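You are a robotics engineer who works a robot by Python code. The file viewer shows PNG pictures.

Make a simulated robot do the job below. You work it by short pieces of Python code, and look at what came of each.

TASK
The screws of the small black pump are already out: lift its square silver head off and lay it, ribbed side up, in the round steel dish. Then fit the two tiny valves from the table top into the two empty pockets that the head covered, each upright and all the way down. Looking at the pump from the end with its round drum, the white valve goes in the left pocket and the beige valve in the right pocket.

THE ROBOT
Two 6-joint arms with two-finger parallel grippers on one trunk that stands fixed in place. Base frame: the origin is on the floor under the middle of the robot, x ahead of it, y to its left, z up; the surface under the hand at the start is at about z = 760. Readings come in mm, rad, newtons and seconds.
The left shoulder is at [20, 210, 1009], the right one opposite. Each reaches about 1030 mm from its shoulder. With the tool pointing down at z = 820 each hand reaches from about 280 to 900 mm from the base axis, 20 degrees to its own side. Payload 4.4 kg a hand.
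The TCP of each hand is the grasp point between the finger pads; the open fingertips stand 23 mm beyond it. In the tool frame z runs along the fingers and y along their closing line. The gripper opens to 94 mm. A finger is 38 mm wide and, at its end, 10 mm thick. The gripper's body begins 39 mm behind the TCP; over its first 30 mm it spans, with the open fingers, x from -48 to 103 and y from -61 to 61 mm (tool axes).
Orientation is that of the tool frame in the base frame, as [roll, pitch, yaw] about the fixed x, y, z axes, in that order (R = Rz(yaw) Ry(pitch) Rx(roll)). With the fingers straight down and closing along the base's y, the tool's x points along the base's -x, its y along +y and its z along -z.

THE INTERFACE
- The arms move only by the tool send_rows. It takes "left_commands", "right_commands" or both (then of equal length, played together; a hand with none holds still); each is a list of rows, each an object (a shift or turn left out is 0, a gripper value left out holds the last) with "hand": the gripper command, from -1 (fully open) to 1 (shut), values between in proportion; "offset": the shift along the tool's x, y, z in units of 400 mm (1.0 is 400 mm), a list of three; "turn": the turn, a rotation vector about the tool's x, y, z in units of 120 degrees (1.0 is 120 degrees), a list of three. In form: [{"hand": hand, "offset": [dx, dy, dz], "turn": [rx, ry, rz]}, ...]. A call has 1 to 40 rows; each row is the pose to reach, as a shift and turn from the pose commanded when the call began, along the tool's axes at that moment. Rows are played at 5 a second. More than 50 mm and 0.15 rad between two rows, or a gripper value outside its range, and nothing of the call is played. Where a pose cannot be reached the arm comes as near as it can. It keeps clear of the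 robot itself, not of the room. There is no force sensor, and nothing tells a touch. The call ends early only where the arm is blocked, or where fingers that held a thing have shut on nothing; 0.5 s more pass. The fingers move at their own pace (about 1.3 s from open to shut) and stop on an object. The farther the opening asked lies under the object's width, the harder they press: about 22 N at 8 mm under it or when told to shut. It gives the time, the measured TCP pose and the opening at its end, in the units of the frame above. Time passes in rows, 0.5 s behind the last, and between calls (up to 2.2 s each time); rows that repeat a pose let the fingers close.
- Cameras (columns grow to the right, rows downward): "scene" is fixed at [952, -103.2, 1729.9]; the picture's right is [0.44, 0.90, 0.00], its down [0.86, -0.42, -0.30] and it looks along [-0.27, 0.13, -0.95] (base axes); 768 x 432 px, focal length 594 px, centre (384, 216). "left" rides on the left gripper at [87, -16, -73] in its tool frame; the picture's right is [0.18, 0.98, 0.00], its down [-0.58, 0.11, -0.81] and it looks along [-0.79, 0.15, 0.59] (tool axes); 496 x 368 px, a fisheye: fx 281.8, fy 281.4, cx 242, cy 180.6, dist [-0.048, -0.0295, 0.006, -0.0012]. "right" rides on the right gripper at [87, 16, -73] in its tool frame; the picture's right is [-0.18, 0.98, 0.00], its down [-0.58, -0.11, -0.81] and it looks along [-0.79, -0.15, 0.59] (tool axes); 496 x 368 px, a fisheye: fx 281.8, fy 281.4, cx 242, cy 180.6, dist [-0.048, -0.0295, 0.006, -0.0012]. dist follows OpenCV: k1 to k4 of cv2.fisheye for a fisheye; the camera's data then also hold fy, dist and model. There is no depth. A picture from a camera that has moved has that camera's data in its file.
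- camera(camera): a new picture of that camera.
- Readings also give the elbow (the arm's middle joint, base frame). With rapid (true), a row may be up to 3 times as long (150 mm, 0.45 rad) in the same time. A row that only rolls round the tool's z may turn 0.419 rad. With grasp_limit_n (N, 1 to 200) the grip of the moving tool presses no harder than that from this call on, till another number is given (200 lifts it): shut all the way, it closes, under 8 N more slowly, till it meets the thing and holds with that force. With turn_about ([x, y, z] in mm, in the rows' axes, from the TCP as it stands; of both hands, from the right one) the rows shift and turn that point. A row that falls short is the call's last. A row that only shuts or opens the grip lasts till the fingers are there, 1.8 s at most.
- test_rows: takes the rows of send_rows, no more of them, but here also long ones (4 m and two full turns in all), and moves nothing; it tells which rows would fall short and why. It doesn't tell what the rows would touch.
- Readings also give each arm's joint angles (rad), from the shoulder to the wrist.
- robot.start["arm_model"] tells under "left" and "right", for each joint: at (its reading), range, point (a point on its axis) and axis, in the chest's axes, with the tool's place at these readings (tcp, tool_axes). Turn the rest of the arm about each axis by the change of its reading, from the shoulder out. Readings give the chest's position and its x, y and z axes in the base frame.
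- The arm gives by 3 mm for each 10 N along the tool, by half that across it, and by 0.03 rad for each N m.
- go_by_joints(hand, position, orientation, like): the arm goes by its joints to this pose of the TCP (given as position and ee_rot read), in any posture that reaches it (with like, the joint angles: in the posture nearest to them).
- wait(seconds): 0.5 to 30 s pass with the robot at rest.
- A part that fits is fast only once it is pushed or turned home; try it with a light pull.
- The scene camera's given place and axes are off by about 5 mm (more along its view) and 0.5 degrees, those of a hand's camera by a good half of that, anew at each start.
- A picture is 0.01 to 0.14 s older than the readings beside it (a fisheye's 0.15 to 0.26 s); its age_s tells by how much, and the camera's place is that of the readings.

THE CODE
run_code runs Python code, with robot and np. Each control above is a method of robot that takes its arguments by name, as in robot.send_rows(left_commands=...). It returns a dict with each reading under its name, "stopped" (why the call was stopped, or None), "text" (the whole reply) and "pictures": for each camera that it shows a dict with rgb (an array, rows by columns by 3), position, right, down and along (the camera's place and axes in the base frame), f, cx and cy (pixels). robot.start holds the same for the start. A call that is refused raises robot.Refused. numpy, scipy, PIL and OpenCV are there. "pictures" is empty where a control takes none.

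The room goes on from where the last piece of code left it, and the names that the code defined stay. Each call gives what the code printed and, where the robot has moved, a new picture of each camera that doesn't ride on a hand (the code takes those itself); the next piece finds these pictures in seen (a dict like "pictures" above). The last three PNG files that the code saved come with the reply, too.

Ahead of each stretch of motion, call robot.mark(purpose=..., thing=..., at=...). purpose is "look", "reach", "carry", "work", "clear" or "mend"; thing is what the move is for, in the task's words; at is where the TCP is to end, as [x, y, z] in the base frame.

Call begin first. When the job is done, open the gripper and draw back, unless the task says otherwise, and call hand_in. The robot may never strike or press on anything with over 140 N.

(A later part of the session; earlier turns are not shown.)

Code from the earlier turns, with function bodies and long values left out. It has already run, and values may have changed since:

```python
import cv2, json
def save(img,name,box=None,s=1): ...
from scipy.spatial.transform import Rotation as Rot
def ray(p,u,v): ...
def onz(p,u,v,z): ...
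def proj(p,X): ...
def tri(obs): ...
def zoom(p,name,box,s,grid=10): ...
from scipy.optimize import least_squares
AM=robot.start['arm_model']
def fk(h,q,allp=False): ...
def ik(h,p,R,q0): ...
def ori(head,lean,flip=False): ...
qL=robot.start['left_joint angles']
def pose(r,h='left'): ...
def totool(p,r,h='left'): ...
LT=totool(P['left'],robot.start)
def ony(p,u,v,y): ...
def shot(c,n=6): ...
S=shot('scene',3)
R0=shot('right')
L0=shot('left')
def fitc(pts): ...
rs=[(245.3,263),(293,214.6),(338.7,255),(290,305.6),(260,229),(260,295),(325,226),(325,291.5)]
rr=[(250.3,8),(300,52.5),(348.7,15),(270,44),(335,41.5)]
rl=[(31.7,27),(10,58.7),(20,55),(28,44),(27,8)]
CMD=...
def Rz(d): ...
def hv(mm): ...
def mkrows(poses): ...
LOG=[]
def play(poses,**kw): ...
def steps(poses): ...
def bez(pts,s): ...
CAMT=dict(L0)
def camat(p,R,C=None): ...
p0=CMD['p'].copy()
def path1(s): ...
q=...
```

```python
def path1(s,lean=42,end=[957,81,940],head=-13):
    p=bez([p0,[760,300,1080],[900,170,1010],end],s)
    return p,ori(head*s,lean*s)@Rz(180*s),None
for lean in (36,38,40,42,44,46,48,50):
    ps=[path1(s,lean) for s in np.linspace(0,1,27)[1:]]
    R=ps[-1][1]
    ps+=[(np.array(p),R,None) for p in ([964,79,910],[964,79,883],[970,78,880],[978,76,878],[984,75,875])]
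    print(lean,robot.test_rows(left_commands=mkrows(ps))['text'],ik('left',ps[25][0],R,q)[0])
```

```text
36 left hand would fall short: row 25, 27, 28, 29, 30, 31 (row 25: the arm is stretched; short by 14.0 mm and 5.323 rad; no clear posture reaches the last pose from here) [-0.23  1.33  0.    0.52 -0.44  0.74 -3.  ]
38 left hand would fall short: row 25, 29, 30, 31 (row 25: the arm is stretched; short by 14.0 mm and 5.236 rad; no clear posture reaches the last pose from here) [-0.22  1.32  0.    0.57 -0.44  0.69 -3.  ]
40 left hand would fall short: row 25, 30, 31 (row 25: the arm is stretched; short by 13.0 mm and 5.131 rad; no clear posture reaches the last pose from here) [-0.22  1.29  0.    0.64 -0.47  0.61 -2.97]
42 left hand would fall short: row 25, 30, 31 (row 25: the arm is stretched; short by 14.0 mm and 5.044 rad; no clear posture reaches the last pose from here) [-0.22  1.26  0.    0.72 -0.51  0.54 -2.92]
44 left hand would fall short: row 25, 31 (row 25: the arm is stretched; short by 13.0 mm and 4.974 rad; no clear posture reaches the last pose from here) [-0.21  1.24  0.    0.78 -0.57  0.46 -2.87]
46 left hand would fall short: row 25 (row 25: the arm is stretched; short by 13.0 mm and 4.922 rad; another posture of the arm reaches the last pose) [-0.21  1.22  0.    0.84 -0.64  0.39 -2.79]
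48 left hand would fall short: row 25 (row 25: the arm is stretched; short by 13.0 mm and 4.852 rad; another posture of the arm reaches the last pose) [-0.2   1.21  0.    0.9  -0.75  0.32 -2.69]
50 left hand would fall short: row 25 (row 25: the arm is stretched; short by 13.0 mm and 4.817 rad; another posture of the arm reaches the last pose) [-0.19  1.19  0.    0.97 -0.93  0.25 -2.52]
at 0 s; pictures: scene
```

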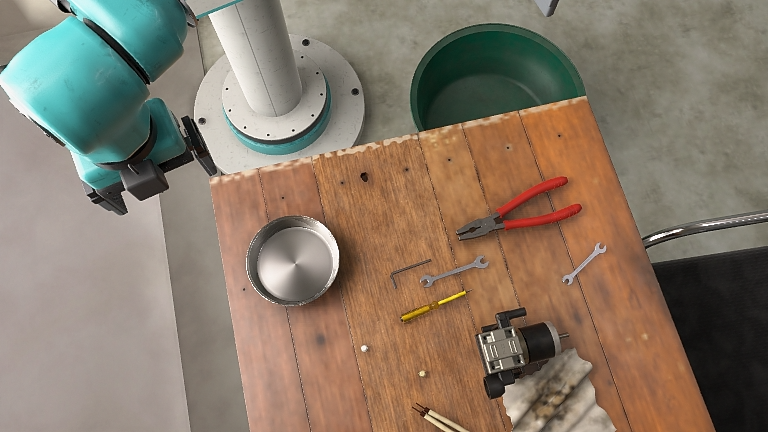

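```python
def mkrows(poses):
    rows=[];prev=np.zeros(3)
    for p,R,h in poses:
        v=Rot.from_matrix(CMD['R'].T@R).as_rotvec();n=np.linalg.norm(v)
        if n>1:
            v2=v*(n-2*np.pi)/n
            if np.linalg.norm(v2-prev)<np.linalg.norm(v-prev): v=v2
        prev=v
        d={'offset':list(map(float,CMD['R'].T@(np.array(p)-CMD['p'])/400)),'turn':list(map(float,v/np.radians(120)))}
        if h is not None: d['hand']=float(h)
        rows.append(d)
    return rows
for lean in (37,38,39,40,42,44,46):
    ps=[path1(s,lean) for s in np.linspace(0,1,27)[1:]]
    R=ps[-1][1]
    ps+=[(np.array(p),R,None) for p in ([964,79,910],[964,79,883],[967,78,880],[970,78,880],[974,77,880],[978,76,878],[984,75,875])]
    print(lean,robot.test_rows(left_commands=mkrows(ps))['text'],[round(ik('left',a[0],R,q)[0][3],2) for a in ps[25:]])
```

```text
37 left hand would fall short: row 27, 28, 29, 30, 31, 32, 33 (row 27: joint 6 at its end (1 is at the shoulder); short by 21.0 mm and 0.0 rad; no clear posture reaches the last pose from here) [np.float64(0.54), np.float64(0.49), np.float64(0.49), np.float64(0.46), np.float64(0.44), np.float64(0.41), np.float64(0.39), np.float64(0.37)]
38 left hand would fall short: row 29, 30, 31, 32, 33 (row 29: joint 6 at its end (1 is at the shoulder); short by 5.0 mm and 0.0 rad; no clear posture reaches the last pose from here) [np.float64(0.57), np.float64(0.51), np.float64(0.51), np.float64(0.48), np.float64(0.46), np.float64(0.43), np.float64(0.4), np.float64(0.37)]
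39 left hand would fall short: row 30, 31, 32, 33 (row 30: joint 6 at its end (1 is at the shoulder); short by 4.0 mm and 0.0 rad; no clear posture reaches the last pose from here) [np.float64(0.6), np.float64(0.53), np.float64(0.53), np.float64(0.5), np.float64(0.47), np.float64(0.44), np.float64(0.41), np.float64(0.38)]
40 left hand would fall short: row 31, 32, 33 (row 31: joint 6 at its end (1 is at the shoulder); short by 5.0 mm and 0.0 rad; no clear posture reaches the last pose from here) [np.float64(0.64), np.float64(0.56), np.float64(0.58), np.float64(0.52), np.float64(0.49), np.float64(0.45), np.float64(0.42), np.float64(0.38)]
42 left hand would fall short: row 32, 33 (row 32: joint 6 at its end (1 is at the shoulder); short by 4.0 mm and 0.0 rad; no clear posture reaches the last pose from here) [np.float64(0.72), np.float64(0.64), np.float64(0.66), np.float64(0.61), np.float64(0.55), np.float64(0.48), np.float64(0.45), np.float64(0.4)]
44 left hand would fall short: row 33 (row 33: joint 6 at its end (1 is at the shoulder); short by 5.0 mm and 0.0 rad; no clear posture reaches the last pose from here) [np.float64(0.78), np.float64(0.72), np.float64(0.73), np.float64(0.69), np.float64(0.64), np.float64(0.57), np.float64(0.48), np.float64(0.42)]
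46 every row is in reach [np.float64(0.84), np.float64(0.78), np.float64(0.8), np.float64(0.76), np.float64(0.72), np.float64(0.65), np.float64(0.58), np.float64(0.45)]
at 0 s; pictures: scene
```

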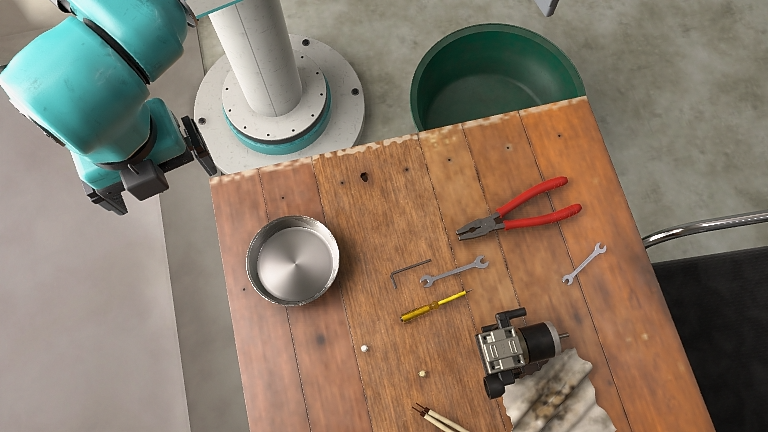

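```python
def ease(n):
    # trapezoid profile, n rows
    w=np.minimum(np.minimum(np.arange(1,n+1),np.arange(n,0,-1))/2.5,1.); return np.cumsum(w)/w.sum()
robot.mark(purpose='reach',thing='square silver head',at=[964,79,883])
ps=[path1(0.65*s,42) for s in ease(18)]
print(steps(ps))
r=play(ps)
V={}
def look(name,n=6,s=2):
    p=shot('left',n); p['cmd']=(CMD['p'].copy(),CMD['R'].copy()); p['r']=CMD['r']; V[name]=p
    save(p['rgb'],name+'.png',None,s); return p
p=look('v1'); print(CMD['R'].T@(p['position']-CMD['p']))
```

```text
(np.float64(19.936324824998927), 0.13661800401935706)
t 4.1 pos [ 869.3  184.6 1010.1] err [-0.98  1.3  -3.34] roterr [ 0.11 -0.17  0.09] open 94.2 q [-0.17  0.95  0.    1.07 -0.49  0.74 -1.81]
[ 85.87 -18.13 -70.54]
at 4 s; pictures: scene, v1.png
```

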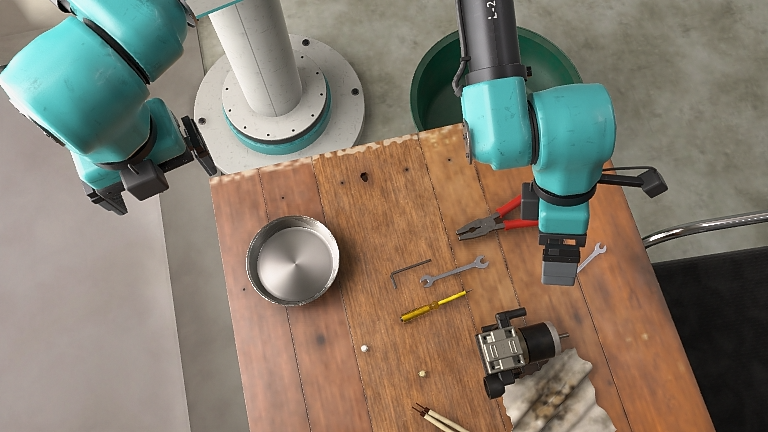

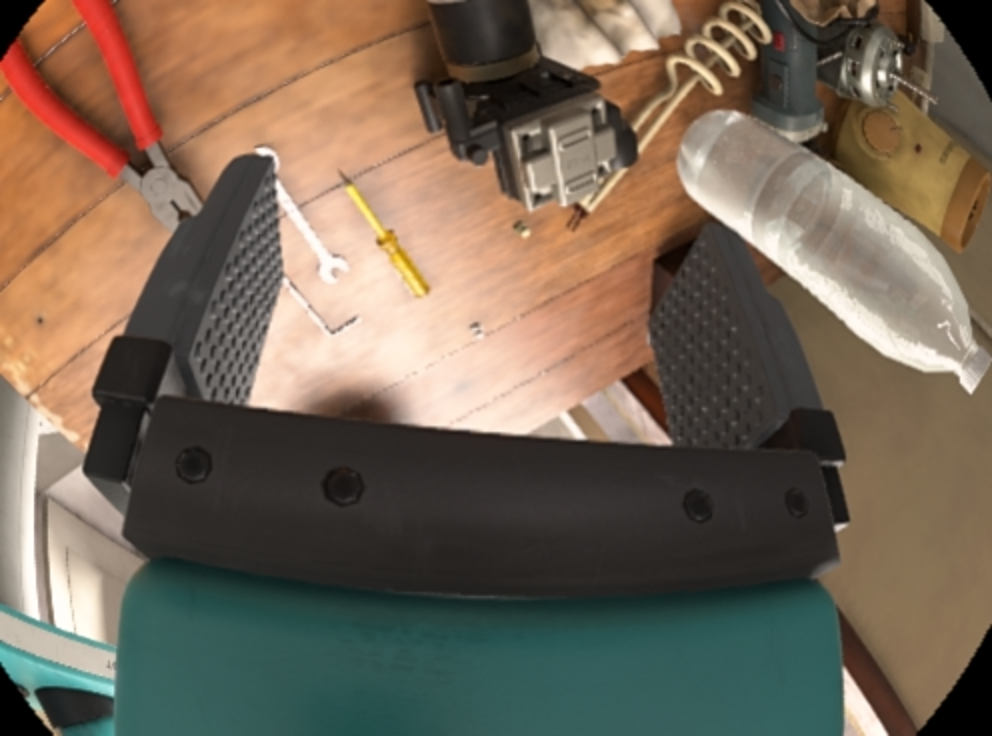

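```python
v1=V['v1']
print(totool(v1,v1['r'])['position'])
zoom(v1,'a.png',(200,0,330,125),8)
S1=shot('scene',2)
zoom(S1,'b.png',(505,140,680,295),6)
print('bottle',onz(v1,360,75,762),tri([(v1,358,78),(R0,333,178)]))
```

```text
[ 86.3  -15.22 -72.68]
bottle [1151.94  -87.79  762.  ] (array([1133.18,  -72.3 ,  785.28]), [6.11, 6.11])
at 4 s; pictures: a.png, b.png
```

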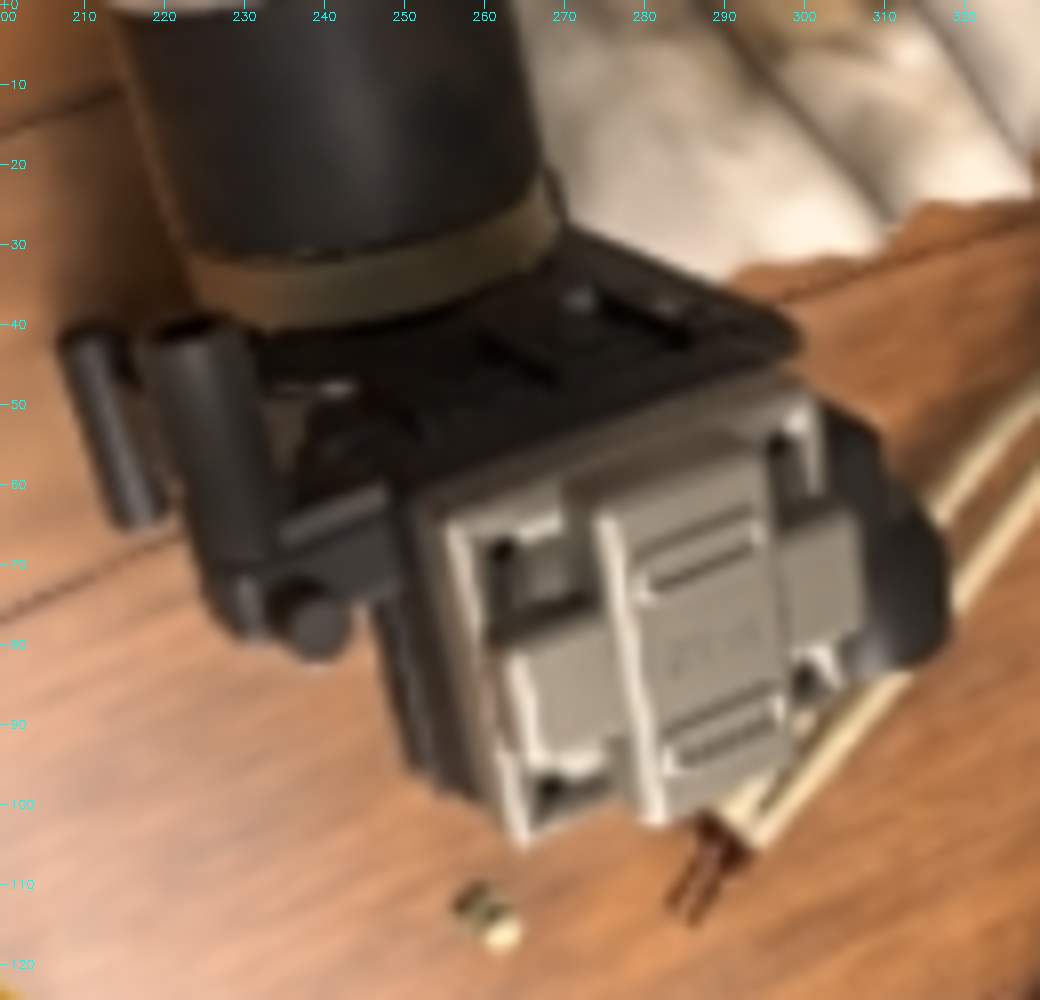

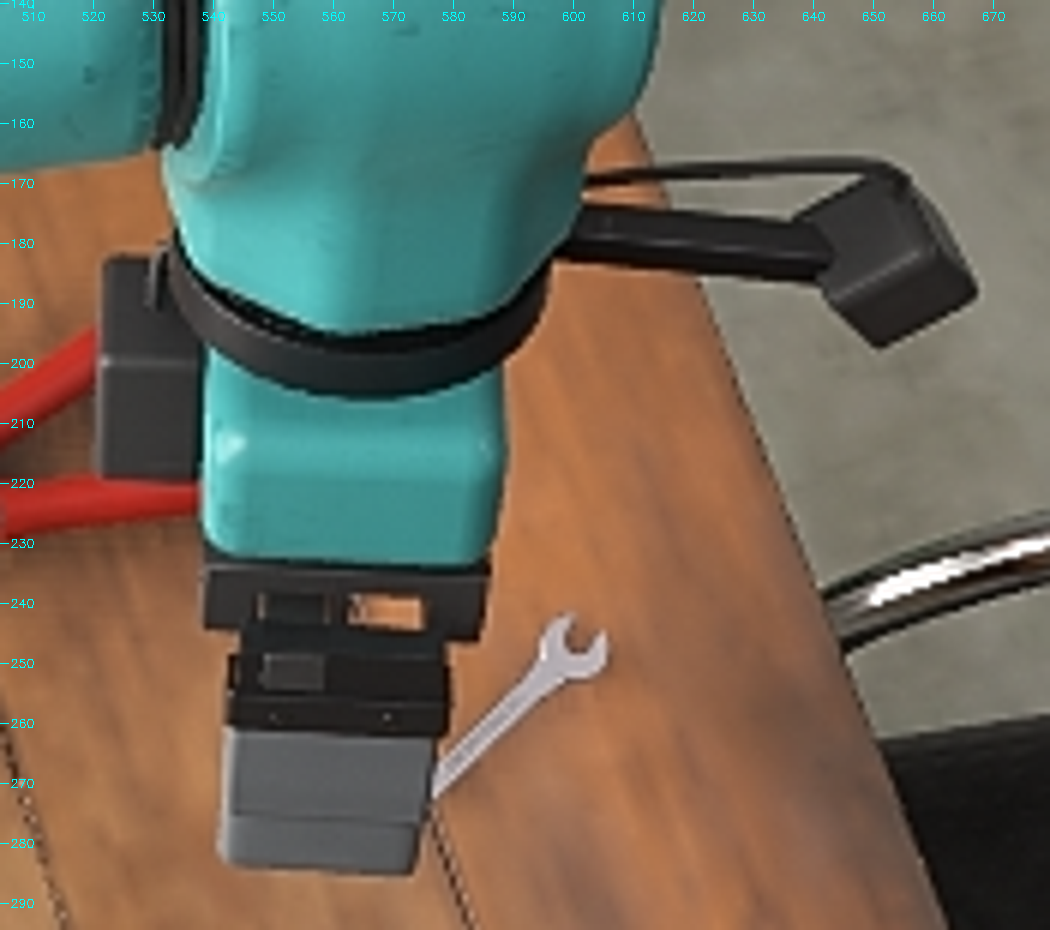

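```python
for a,b in [((509.8,331),(262.3,68.3)),((484.5,337.5),(268,98)),((518.2,360.5),(296.5,56)),((492.7,367),(300.3,84.7)),((513,326),(255.5,65)),((524.5,364),(301,49)),((479,334),(265,105)),((517,336),(274.5,64))]:
    print(tri([(S,*a),(v1,*b)]))
ps=[path1(0.65+0.35*s,42)[:2]+(hv(94-18*s),) for s in ease(11)]
print(steps(ps))
r=play(ps)
p=look('v2'); print(CMD['R'].T@(p['position']-CMD['p']),totool(p,r)['position'],fk('left',CMD['q'])[0])
```

```text
(array([945.96, 105.07, 849.17]), [0.23, 0.23])
(array([937.19,  67.04, 849.35]), [0.85, 0.85])
(array([988.  ,  94.78, 850.34]), [0.09, 0.09])
(array([979.39,  57.04, 851.14]), [0.4, 0.4])
(array([941.45, 112.98, 848.48]), [0.51, 0.51])
(array([996.16, 100.24, 851.1 ]), [0.16, 0.16])
(array([929.61,  62.14, 850.67]), [0.48, 0.48])
(array([956.71, 108.35, 859.52]), [0.35, 0.35])
(np.float64(17.49426194393786), 0.12732173850779926)
t 6.8 pos [958.1  80.2 939.6] err [ 1.1 -0.8 -0.4] roterr [ 0.14 -0.27 -0.06] open 76.7 q [-0.22  1.26  0.    0.72 -0.53  0.53 -2.91]
[ 87.26 -14.19 -72.82] [ 86.84 -15.12 -73.58] [957.    81.04 940.02]
at 7 s; pictures: scene, v2.png
```

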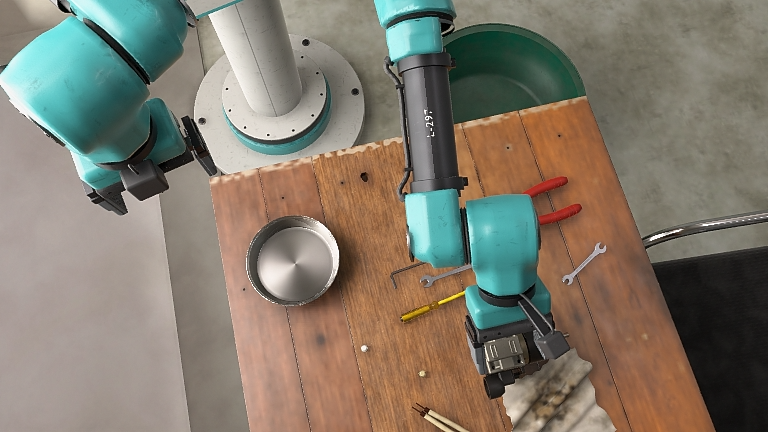

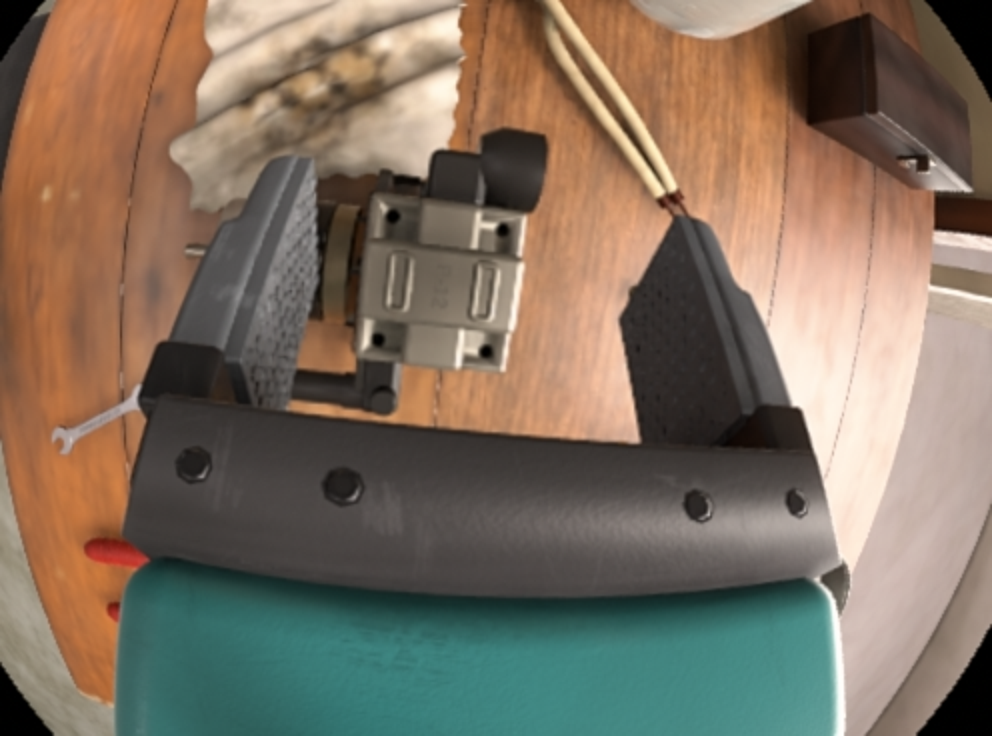

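```python
for cp,cR,r in LOG:
    fp,fR=fk('left',r['left_joint angles']); print(fp-cp,np.degrees(Rot.from_matrix(fR@cR.T).as_rotvec()),r['left_joint angles'],r['chest position'],r['left_elbow'],fk('left',r['left_joint angles'],True)[3])
v2=V['v2']
for v in (v1,v2):
    cp,cR=v['cmd'];print(v['position']-(cp+cR@[87,-16,-73]),pose(v['r'])[0]-cp,[np.round(1000*cR.T@v[k]) for k in ('right','down','along')])
zoom(v2,'a.png',(160,80,280,215),8)
zoom(v2,'b.png',(100,65,180,215),7)
zoom(v2,'c.png',(300,95,410,230),8)
```

```text
[-1.04  1.41 -2.68] [ 0.06 -0.09  0.  ] [-0.168, 0.948, 0.0, 1.072, -0.487, 0.738, -1.806] [-0.6, 0.1, 1008.4] [419.2, 227.8, 1257.3] [ 417.46  228.41 1256.43]
[-0.    0.04  0.02] [ 0.19 -0.19  0.  ] [-0.216, 1.262, 0.0, 0.723, -0.525, 0.529, -2.913] [-0.5, 0.1, 1008.4] [467.2, 153.2, 1139.6] [ 466.71  152.85 1138.8 ]
[-1.01  0.11 -3.29] [-0.98  1.3  -3.34] [array([184., 983.,  -3.]), array([-583.,  107., -805.]), array([-791.,  150.,  593.])]
[-0.1  -1.83  0.04] [ 1.1 -0.8 -0.4] [array([179., 984.,   1.]), array([-583.,  107., -805.]), array([-792.,  144.,  593.])]
at 7 s; pictures: a.png, b.png, c.png
```

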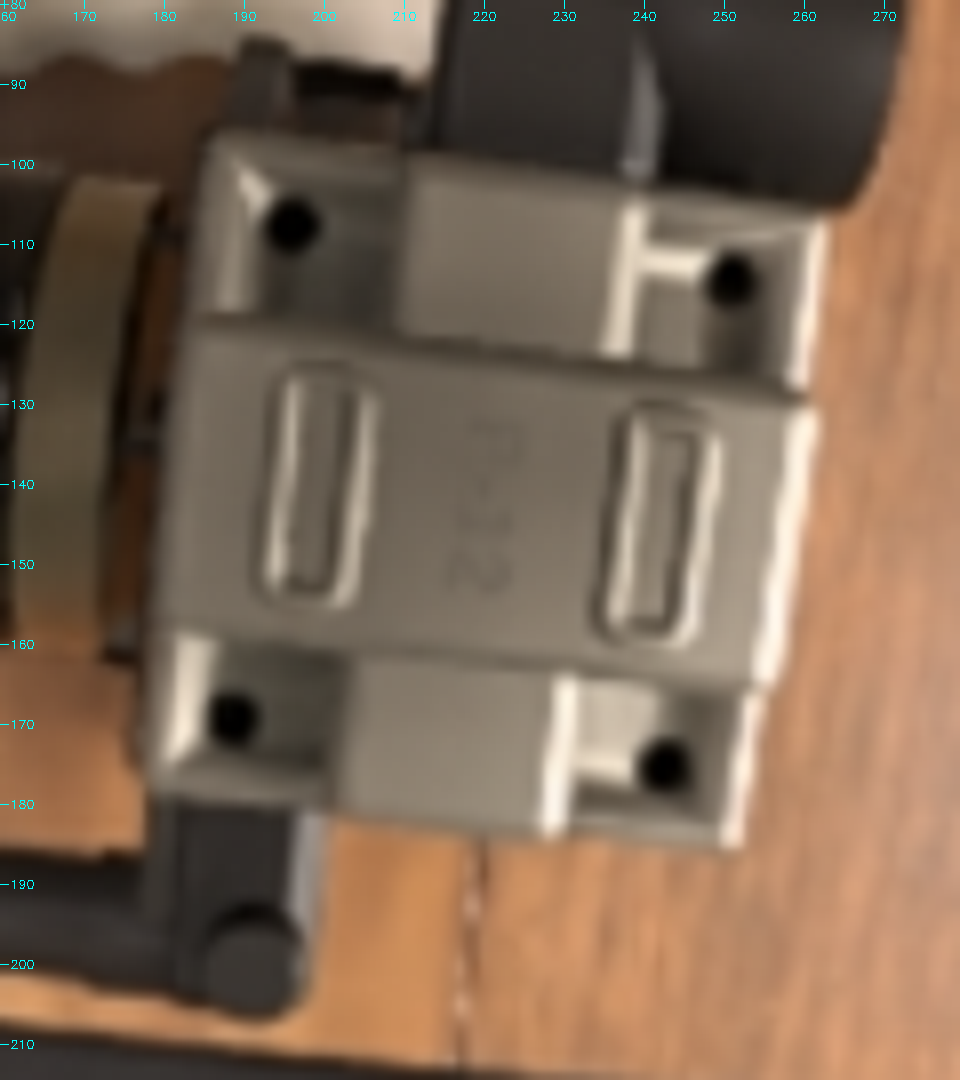

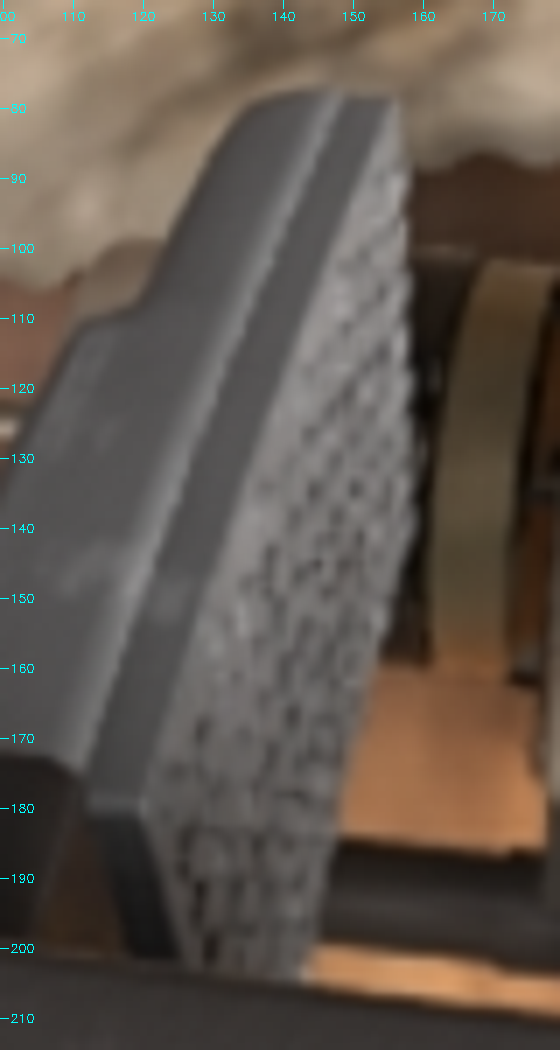

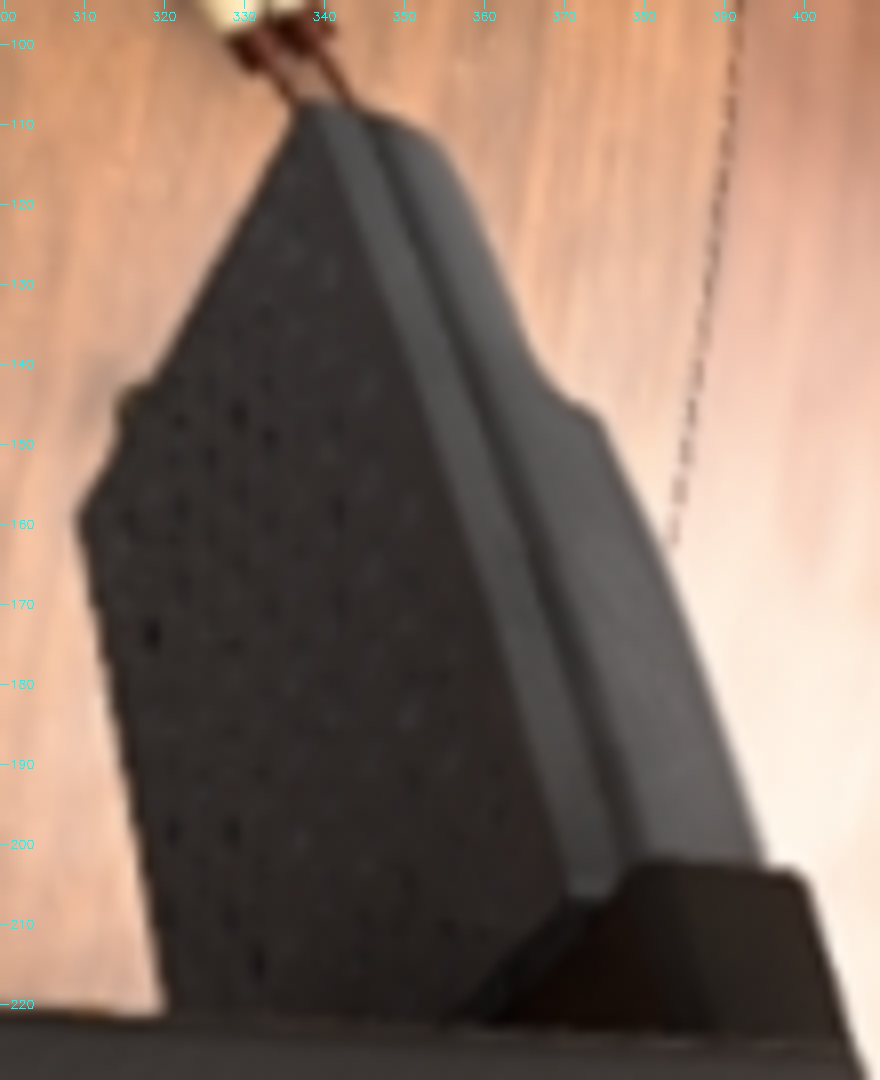

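```python
L0['r']=robot.start; V['v0']=L0
Rn=np.array([[0.181,0.9835,0],[-0.583,0.107,-0.805],[-0.792,0.146,0.593]]).T
Rn=Rot.from_matrix(Rn).as_matrix()
def mount(x):
    R=Rot.from_rotvec(x[3:6]).as_matrix()@Rn
    q={k:L0[k] for k in ('f','fy','cx','cy','dist','model')}
    q.update(position=np.array([87,-16,-73.])+x[:3],right=R[:,0],down=R[:,1],along=R[:,2]); return q
def scene(x):
    R=Rot.from_rotvec(x[3:6]).as_matrix(); q=dict(S);q['position']=S['position']+x[:3]
    for k in ('right','down','along'): q[k]=R@S[k]
    return q
for v in V.values(): v['fk']=fk('left',v['r']['left_joint angles'])
padobs=[(94.2,1,'A',354,110),(94.2,1,'B',323,160),(94.2,1,'C',389.5,206),(94.2,-1,'A',136,77.5),(94.2,-1,'C',93.5,177.5),
(76.7,1,'A',338,107),(76.7,1,'B',309,158.5),(76.7,1,'C',370.5,206),(76.7,-1,'A',156,78.5),(76.7,-1,'B',159,138),(76.7,-1,'C',119.5,180)]
def padres(C,g):
    out=[]
    for o,s,k,u,v in padobs:
        X={'A':[g[0],0,g[1]],'B':[-g[0],0,g[1]],'C':[g[0],0,g[2]]}[k];X[1]=s*(o/2+g[3])
        out+=list(proj(C,np.array(X))[0]-[u,v])
    return np.array(out)
def f(x):
    return np.r_[padres(mount(x),x[6:])/.7,x[:3]/3,x[3:6]/.005,(x[6]-19)/.7,(x[7]-23)/.5,x[9]/.7]
s=least_squares(f,np.r_[np.zeros(6),19,23,-27,0]);print(s.x[:3],np.degrees(s.x[3:6]),s.x[6:],padres(mount(s.x),s.x[6:]))
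MC=mount(s.x)
def cam(n):
    q=camat(*V[n]['fk'],MC);q['rgb']=V[n]['rgb'];return q
for a,b,c in [((509.8,331),(262.3,68.3),(188.5,169.3)),((484.5,337.5),(268,98),(242.5,175.3)),((518.2,360.5),(296.5,56),(196,107.5)),((492.7,367),(300.3,84.7),(250.7,114.5))]:
    print(tri([(cam('v1'),*b),(cam('v2'),*c)]),tri([(S,*a),(cam('v1'),*b),(cam('v2'),*c)]))
```

```text
[-3.66 -0.4   0.58] [-0.18 -0.13 -0.2 ] [ 18.34  22.98 -28.52   1.  ] [-0.22  0.03  1.25  0.2  -0.51  1.03  0.52 -0.26 -0.34 -0.47 -0.47 -1.
  0.63 -0.47 -0.37 -0.52  0.46 -0.13 -0.99  1.54  0.32  0.23]
(array([941.49, 109.68, 857.35]), [0.87, 0.87]) (array([943.3 , 107.05, 853.17]), [4.0, 1.43, 3.81])
(array([932.69,  72.53, 856.81]), [1.03, 1.03]) (array([934.58,  69.2 , 852.11]), [4.22, 1.88, 3.92])
(array([982.77,  99.7 , 858.24]), [1.4, 1.4]) (array([985.43,  96.75, 852.8 ]), [3.53, 2.04, 4.0])
(array([974.26,  63.11, 858.66]), [1.45, 1.45]) (array([976.95,  59.07, 852.36]), [3.46, 2.36, 4.02])
at 7 s; pictures: none, as the robot has not moved
```

```python
def ortho(p,z,x0,x1,y0,y1,res=1.,mask=None):
    xs=np.arange(x0,x1,res);ys=np.arange(y0,y1,res)
    X,Y=np.meshgrid(xs,ys,indexing='ij')
    uv=proj(p,np.c_[X.ravel(),Y.ravel(),np.full(X.size,z)]).astype(np.float32).reshape(*X.shape,2)
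    im=cv2.remap(p['rgb'],uv[...,0],uv[...,1],cv2.INTER_CUBIC)
    m=np.full(p['rgb'].shape[:2],255,np.uint8) if mask is None else mask
    return im,cv2.remap(m,uv[...,0],uv[...,1],cv2.INTER_NEAREST)
ims=[ortho(p,760,600,1150,-250,350)[0] for p in (S,cam('v0'),cam('v1'),cam('v2'))]
save(np.vstack([np.hstack(ims[:2]),np.hstack(ims[2:])]),'a.png')
```

```text
at 7 s; pictures: a.png
```

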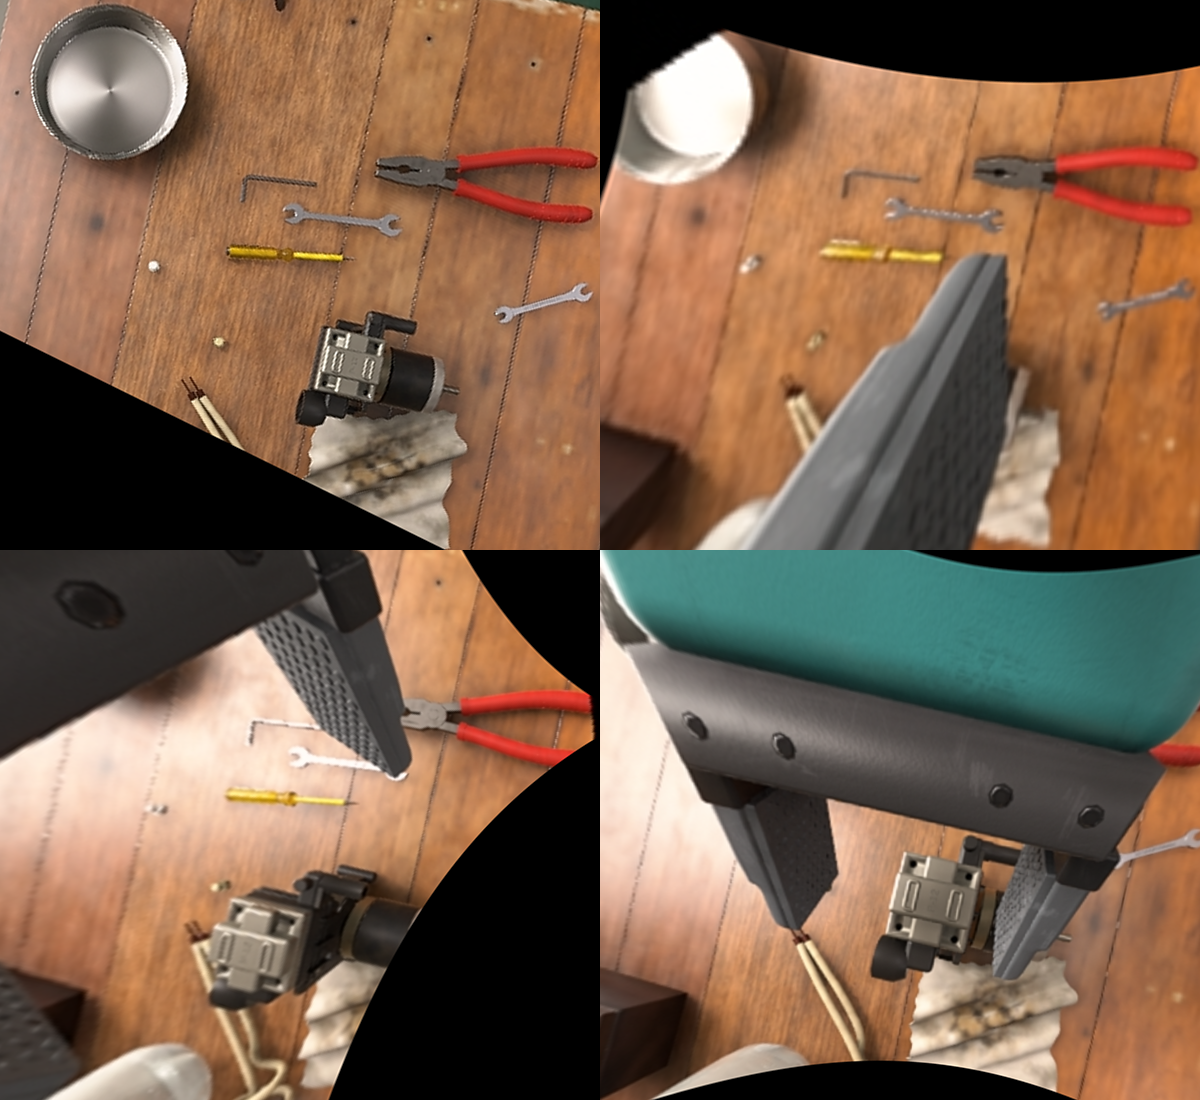

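```python
from scipy import ndimage as ndi
def handmask(o,C):
    m=np.zeros((368,496),np.uint8); cv2.circle(m,(242,181),268,255,-1)
    cv2.fillPoly(m,[np.array([[75,193],[412,222],[430,290],[430,368],[50,368],[55,270]])],0)
    for s in (1,-1):
        X=np.array([[x,s*(o/2+y),z] for x in np.linspace(-21,21,5) for y in (-1,17) for z in np.linspace(-45,25,6)])
        cv2.fillConvexPoly(m,cv2.convexHull(proj(C,X).astype(np.int32)),0)
    return m
rmask=np.zeros((368,496),np.uint8); cv2.circle(rmask,(242,181),268,255,-1)
cv2.fillPoly(rmask,[np.array([[0,0],[225,0],[225,220],[345,210],[333,140],[337,81],[364,81],[392,116],[432,190],[496,368],[0,368]])],0)
BOX=(520,1160,-240,380)
def prep(p,mask,z,res=1.):
    im,m=ortho(p,z,*BOX,res,mask)
    hsv=cv2.cvtColor(cv2.GaussianBlur(im,(0,0),1.5/res),cv2.COLOR_RGB2HSV)
    wood=(hsv[...,0]>=5)&(hsv[...,0]<=17)&(hsv[...,1]>55)&(hsv[...,2]>60)&(m>0)
    g=np.log(im.astype(np.float32).mean(2)+20)
    return cv2.GaussianBlur(g,(0,0),1.2/res)-cv2.GaussianBlur(g,(0,0),5/res),ndi.binary_erosion(wood,iterations=int(5/res))
def match(pa,ma,pb,mb,z=760,W=20,Sr=11,th=.6,res=1.,step=22):
    ga,wa=prep(pa,ma,z,res);gb,wb=prep(pb,mb,z,res);out=[]
    for i in range(W+Sr,ga.shape[0]-W-Sr,step):
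        for j in range(W+Sr,ga.shape[1]-W-Sr,step):
            if wa[i-W:i+W+1,j-W:j+W+1].mean()<.995 or wb[i-W:i+W+1,j-W:j+W+1].mean()<.995: continue
            c=cv2.matchTemplate(gb[i-W-Sr:i+W+Sr+1,j-W-Sr:j+W+Sr+1],ga[i-W:i+W+1,j-W:j+W+1],cv2.TM_CCOEFF_NORMED)
            a,b=np.unravel_index(c.argmax(),c.shape)
            if c[a,b]<th or min(a,b)<1 or max(a,b)>2*Sr-1: continue
            g=np.array([c[a+1,b]-c[a-1,b],c[a,b+1]-c[a,b-1]])/2;hxy=(c[a+1,b+1]+c[a-1,b-1]-c[a+1,b-1]-c[a-1,b+1])/4
            H=-np.array([[c[a+1,b]+c[a-1,b]-2*c[a,b],hxy],[hxy,c[a,b+1]+c[a,b-1]-2*c[a,b]]],float)
            w,U=np.linalg.eigh(H)
            if w[0]<=1e-4: continue
            d=np.linalg.solve(H,g)
            if abs(d).max()>1.5: continue
            Xa=np.array([BOX[0]+i*res,BOX[2]+j*res,z]);Xb=Xa+res*np.r_[a-Sr+d[0],b-Sr+d[1],0]
            Wt=U@np.diag(np.sqrt(w/(1.05-c[a,b])))@U.T*2.5/res
            out.append((proj(pa,Xa)[0],proj(pb,Xb)[0],Wt))
    return out
def rays(p,uv):
    uv=np.array(uv,float)
    if p.get('model')=='fisheye':
        x=(uv[:,0]-p['cx'])/p['f'];y=(uv[:,1]-p['cy'])/p['fy'];td=np.hypot(x,y)+1e-12;k=p['dist'];t=td.copy()
        for i in range(6): t-=(t*(1+k[0]*t**2+k[1]*t**4+k[2]*t**6+k[3]*t**8)-td)/(1+3*k[0]*t**2+5*k[1]*t**4+7*k[2]*t**6+9*k[3]*t**8)
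        d=np.c_[np.sin(t)*x/td,np.sin(t)*y/td,np.cos(t)]
    else: d=np.c_[(uv[:,0]-p['cx'])/p['f'],(uv[:,1]-p['cy'])/p['f'],np.ones(len(uv))]
    return d@np.array([p['right'],p['down'],p['along']])
def onzs(p,uv,z):
    d=rays(p,uv);return p['position']+d*((z-p['position'][2])/d[:,2])[:,None]
MASK={'S':None,'R':rmask}
for n in V: MASK[n]=handmask(V[n]['r']['left_opening'],MC)
CAMS={'S':S,'R':R0,**{n:cam(n) for n in V}}
PAIRS={}
import itertools
for a,b in itertools.combinations(CAMS,2):
    m=match(CAMS[a],MASK[a],CAMS[b],MASK[b]);print(a,b,len(m))
    if m: PAIRS[a,b]=[np.array(k) for k in zip(*m)]
TR={'h1':{'S':(509.8,331),'v1':(262.3,68.3),'v2':(188.5,169.3)},'h2':{'S':(484.5,337.5),'v1':(268,98),'v2':(242.5,175.3)},
'h3':{'S':(518.2,360.5),'v1':(296.5,56),'v2':(196,107.5)},'h4':{'S':(492.7,367),'v1':(300.3,84.7),'v2':(250.7,114.5)}}
def bundle(sp=.4,sr=.0012):
    global MC,CAMS,ZT,PADG,PTS
    names=list(V);tn=list(TR)
    def unpack(x):
        M=mount(x[:6]);C={'S':scene(x[10:16])}
        R=Rot.from_rotvec(x[19:22]).as_matrix();q=dict(R0);q['position']=R0['position']+x[16:19]
        for k in ('right','down','along'):q[k]=R@R0[k]
        C['R']=q
        for i,n in enumerate(names):
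            d=x[23+6*i:29+6*i];p,R=V[n]['fk'];C[n]=camat(p+d[:3],Rot.from_rotvec(d[3:]).as_matrix()@R,M);C[n]['rgb']=V[n]['rgb']
            C[n]['tool']=(p+d[:3],Rot.from_rotvec(d[3:]).as_matrix()@R)
        return M,C,x[23+6*len(names):].reshape(-1,3)
    def f(x,v=False):
        M,C,X=unpack(x)
        o=[padres(M,x[6:10])/.8,x[:3]/3,x[3:6]/.005,[(x[6]-19)/.7,(x[7]-23)/.5,x[9]/.7],x[10:13]/6,x[13:16]/.009,x[16:19]/3,x[19:22]/.006,[(x[22]-760)/5]]
        for i in range(len(names)): o+=[x[23+6*i:26+6*i]/sp,x[26+6*i:29+6*i]/sr]
        for (a,b),(ua,ub,Wt) in PAIRS.items():
            e=(onzs(C[a],ua,x[22])-onzs(C[b],ub,x[22]))[:,:2];r=np.einsum('nij,nj->ni',Wt,e)
            if v: print(a,b,len(e),np.median(e,0),np.median(abs(r),0))
            n2=(r**2).sum(1)+1e-12;o.append((r*np.sqrt(2*np.log1p(n2/2)/n2)[:,None]).ravel())
        for t,XX in zip(tn,X):
            e=np.array([proj(C[n],XX)[0]-uv for n,uv in TR[t].items()]).ravel();o.append(e/.6)
            if v: print(t,XX,e)
        return np.concatenate(o)
    x0=np.r_[np.zeros(6),19,23,-28,0,np.zeros(12),760,np.zeros(6*len(names)),np.ravel([tri([(CAMS[n],*uv) for n,uv in TR[t].items()])[0] for t in tn])]
    s=least_squares(f,x0,x_scale='jac');x=s.x;f(x,True)
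    sd=np.sqrt(np.diag(np.linalg.inv(s.jac.T@s.jac)))
    print('mount',x[:3],sd[:3],np.degrees(x[3:6]),'pad',x[6:10],'scene',x[10:13],np.degrees(x[13:16]),'zt',x[22],sd[22])
    for i,n in enumerate(names): print(n,x[23+6*i:26+6*i],np.degrees(x[26+6*i:29+6*i]))
    MC,CAMS,X=unpack(x);ZT=x[22];PADG=x[6:10];PTS=dict(zip(tn,X))
bundle()
```

```text
S R 131
S v1 41
S v2 28
S v0 150
R v1 33
R v2 53
R v0 154
v1 v2 20
v1 v0 46
v2 v0 58
S R 131 [-0.01  0.  ] [0.22 0.31]
S v1 41 [ 0. -0.] [0.24 0.31]
S v2 28 [-0.02  0.05] [0.23 0.25]
S v0 150 [0.04 0.  ] [0.28 0.31]
R v1 33 [-0.09  0.02] [0.32 0.58]
R v2 53 [-0.11  0.07] [0.3  0.35]
R v0 154 [0.02 0.  ] [0.37 0.33]
v1 v2 20 [ 0.12 -0.  ] [0.28 0.26]
v1 v0 46 [-0.02  0.  ] [0.25 0.35]
v2 v0 58 [0.04 0.04] [0.29 0.29]
h1 [941.58 108.94 858.12] [-0.19  0.15 -0.04  0.16 -0.19 -0.04]
h2 [933.15  71.82 858.05] [-0.07 -0.15  0.09 -0.15  0.05  0.01]
h3 [983.1   99.25 858.83] [ 0.14 -0.02  0.16 -0.3   0.19  0.18]
h4 [974.85  62.53 859.35] [ 0.48 -0.18  0.02 -0.51  0.47  0.17]
mount [-3.34 -1.27  0.06] [0.42 0.19 0.7 ] [-0.32 -0.18 -0.63] pad [ 18.4   22.8  -28.94   1.26] scene [-1.83  1.76 -0.09] [ 0.28  0.2  -0.07] zt 761.4243155940279 0.8508001562153469
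v1 [0.17 0.49 0.48] [-0.02  0.02  0.05]
v2 [-0.32 -0.67 -0.33] [-0.04 -0.01  0.12]
v0 [ 0.13  0.04 -0.12] [ 0.06 -0.02 -0.1 ]
at 7 s; pictures: none, as the robot has not moved
```

```python
HC=np.mean([PTS[k] for k in ('h1','h2','h3','h4')],0);HH=-12.8
U=Rz(HH)
def loc(X): return U.T@(X-[HC[0],HC[1],0])
def glob(a): return U@np.array(a,float)+[HC[0],HC[1],0]
c1,c2=CAMS['v1'],CAMS['v2']
for nm,b,c in [('near+y',(255.5,65),(178.5,178)),('near-y',(265,105),(251.5,185)),('far+y',(301,49),(186,97)),('band near+y',(274.5,64),(181,158)),('band near-y',(281,102),(255.5,165)),('band far+y',(294,56),(185,120)),('port knob',(239,78),(191,200.5)),('cross',(264,81.5),(203,180))]:
    X,e=tri([(c1,*b),(c2,*c)]);print(nm,loc(X),e)
def onplane(p,u,v,n,d0):
    o,d=ray(p,u,v);return o+d*((d0-n@o)/(n@d))
for u,v in [(251.5,61.3),(270,54.5),(296,45.3)]:
    print('bottom +y',loc(onplane(c1,u,v,U[:,1],U[:,1]@HC+26)))
for u,v in [(251.5,61.3),(255.5,80),(259.5,99.5),(246,76),(250.5,95.5)]:
    print('bottom near',loc(onplane(c1,u,v,U[:,0],U[:,0]@HC-27.5)))
g=dict(c1);g['rgb']=(255*(c1['rgb']/255.)**.55).astype(np.uint8)
zoom(g,'a.png',(230,25,320,115),12)
```

```text
near+y [-27.98  25.56 857.97] [0.39, 0.39]
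near-y [-27.16 -25.96 858.84] [0.31, 0.31]
far+y [ 27.32  26.23 860.38] [0.53, 0.53]
band near+y [-12.38  24.5  868.34] [0.4, 0.4]
band near-y [-11.48 -24.94 867.18] [0.41, 0.41]
band far+y [ 12.26  24.73 867.38] [0.16, 0.16]
port knob [-45.5   15.1  851.09] [0.02, 0.02]
cross [-26.01   8.3  865.79] [0.14, 0.14]
bottom +y [-26.7   26.   847.83]
bottom +y [ -4.87  26.   848.66]
bottom +y [ 28.68  26.   849.02]
bottom near [-27.5   27.04 849.71]
bottom near [-27.5    3.25 849.04]
bottom near [-27.5  -23.67 848.2 ]
bottom near [-27.5   -2.25 824.75]
bottom near [-27.5  -30.93 823.89]
at 7 s; pictures: a.png
```

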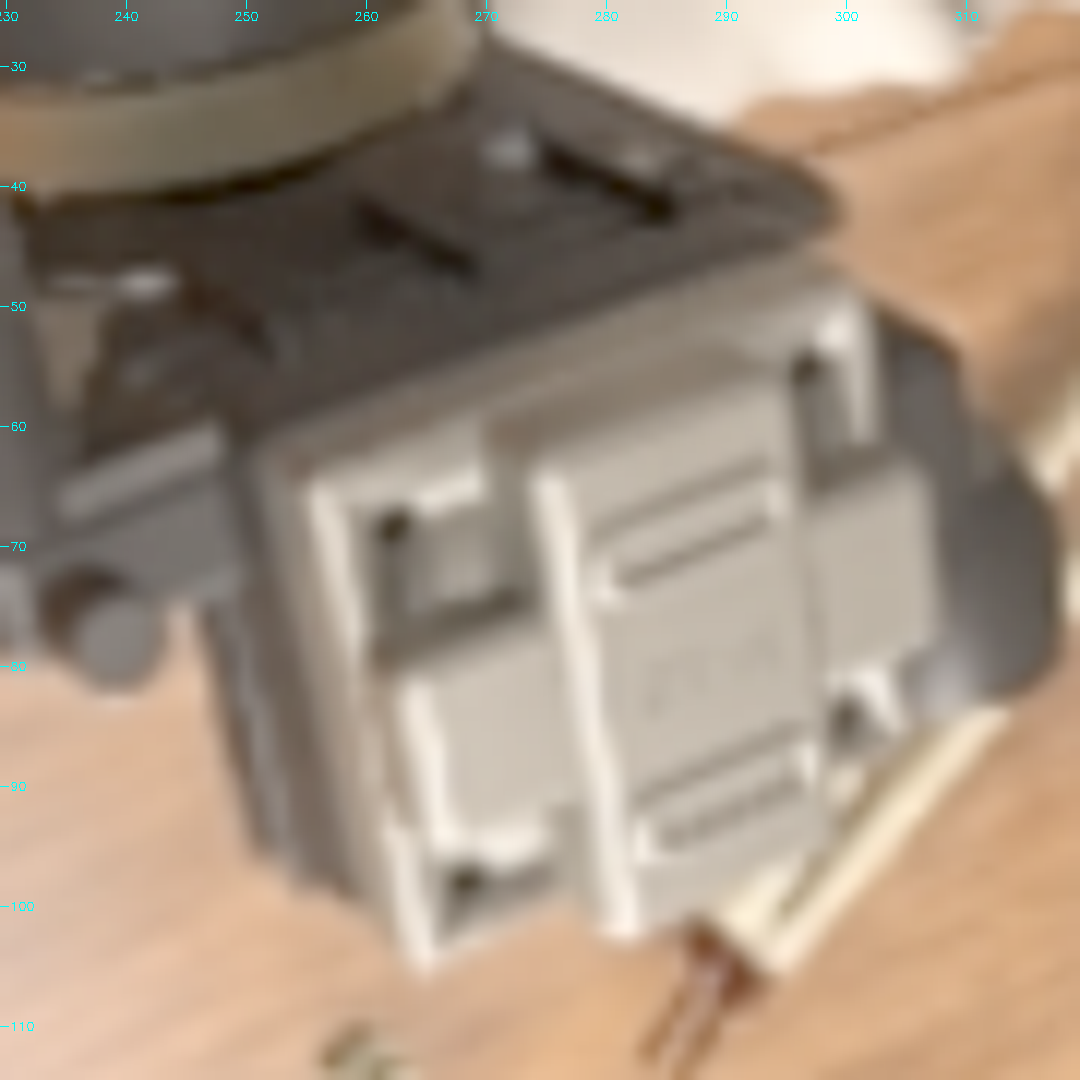

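```python
from scipy.spatial.transform import Slerp
def seg(pts,R1,n,h0=None,h1=None,R0_=None,S_=None):
    Ra=CMD['R'] if R0_ is None else R0_
    sl=Slerp([0,1],Rot.from_matrix([Ra,R1]))
    return [(bez(pts,s),sl(min(s,1)).as_matrix(),None if h1 is None else hv(h0+(h1-h0)*s)) for s in (ease(n) if S_ is None else S_)]
def look(name,n=6,s=2):
    p=shot('left',n); p['cmd']=(CMD['p'].copy(),CMD['R'].copy()); p['r']=CMD['r']; p['fk']=fk('left',p['r']['left_joint angles']); ALL[name]=p
    save(p['rgb'],name+'.png',None,s)
    print('fk',p['fk'][0],'err',p['fk'][0]-CMD['p'],np.degrees(Rot.from_matrix(p['fk'][1]@CMD['R'].T).as_rotvec()))
    q=camat(*p['fk'],MC);q['rgb']=p['rgb'];q['tool']=p['fk'];CAMS[name]=q
    return q
ALL=dict(V)
RH=ori(HH,42,True);G=glob([-1.6,0,880.5])
ps=seg([CMD['p'],G+[0,0,30],G],RH,7);print(steps(ps),robot.test_rows(left_commands=mkrows(ps))['text'])
robot.mark(purpose='reach',thing='square silver head',at=list(map(float,G)))
r=play(ps);c=look('v3')
print(proj(c,np.array([PTS[k] for k in ('h1','h2','h3','h4')])))
zoom(c,'a.png',(140,70,350,230),5)
```

```text
(np.float64(11.068191252078933), 0.0006464182414794561) every row is in reach
t 8.5 pos [956.9  86.5 878.5] err [ 0.29  0.51 -2.  ] roterr [ 0.12 -0.14 -0.13] open 76.7 q [-0.18  1.31  0.    0.78 -0.59  0.43 -2.85]
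fk [956.17  85.72 879.18] err [-0.43 -0.27 -1.32] [ 0.08 -0.07 -0.13]
[[191.96 188.42]
 [269.08 196.32]
 [203.32  99.06]
 [282.55 110.32]]
at 9 s; pictures: scene, v3.png, a.png
```

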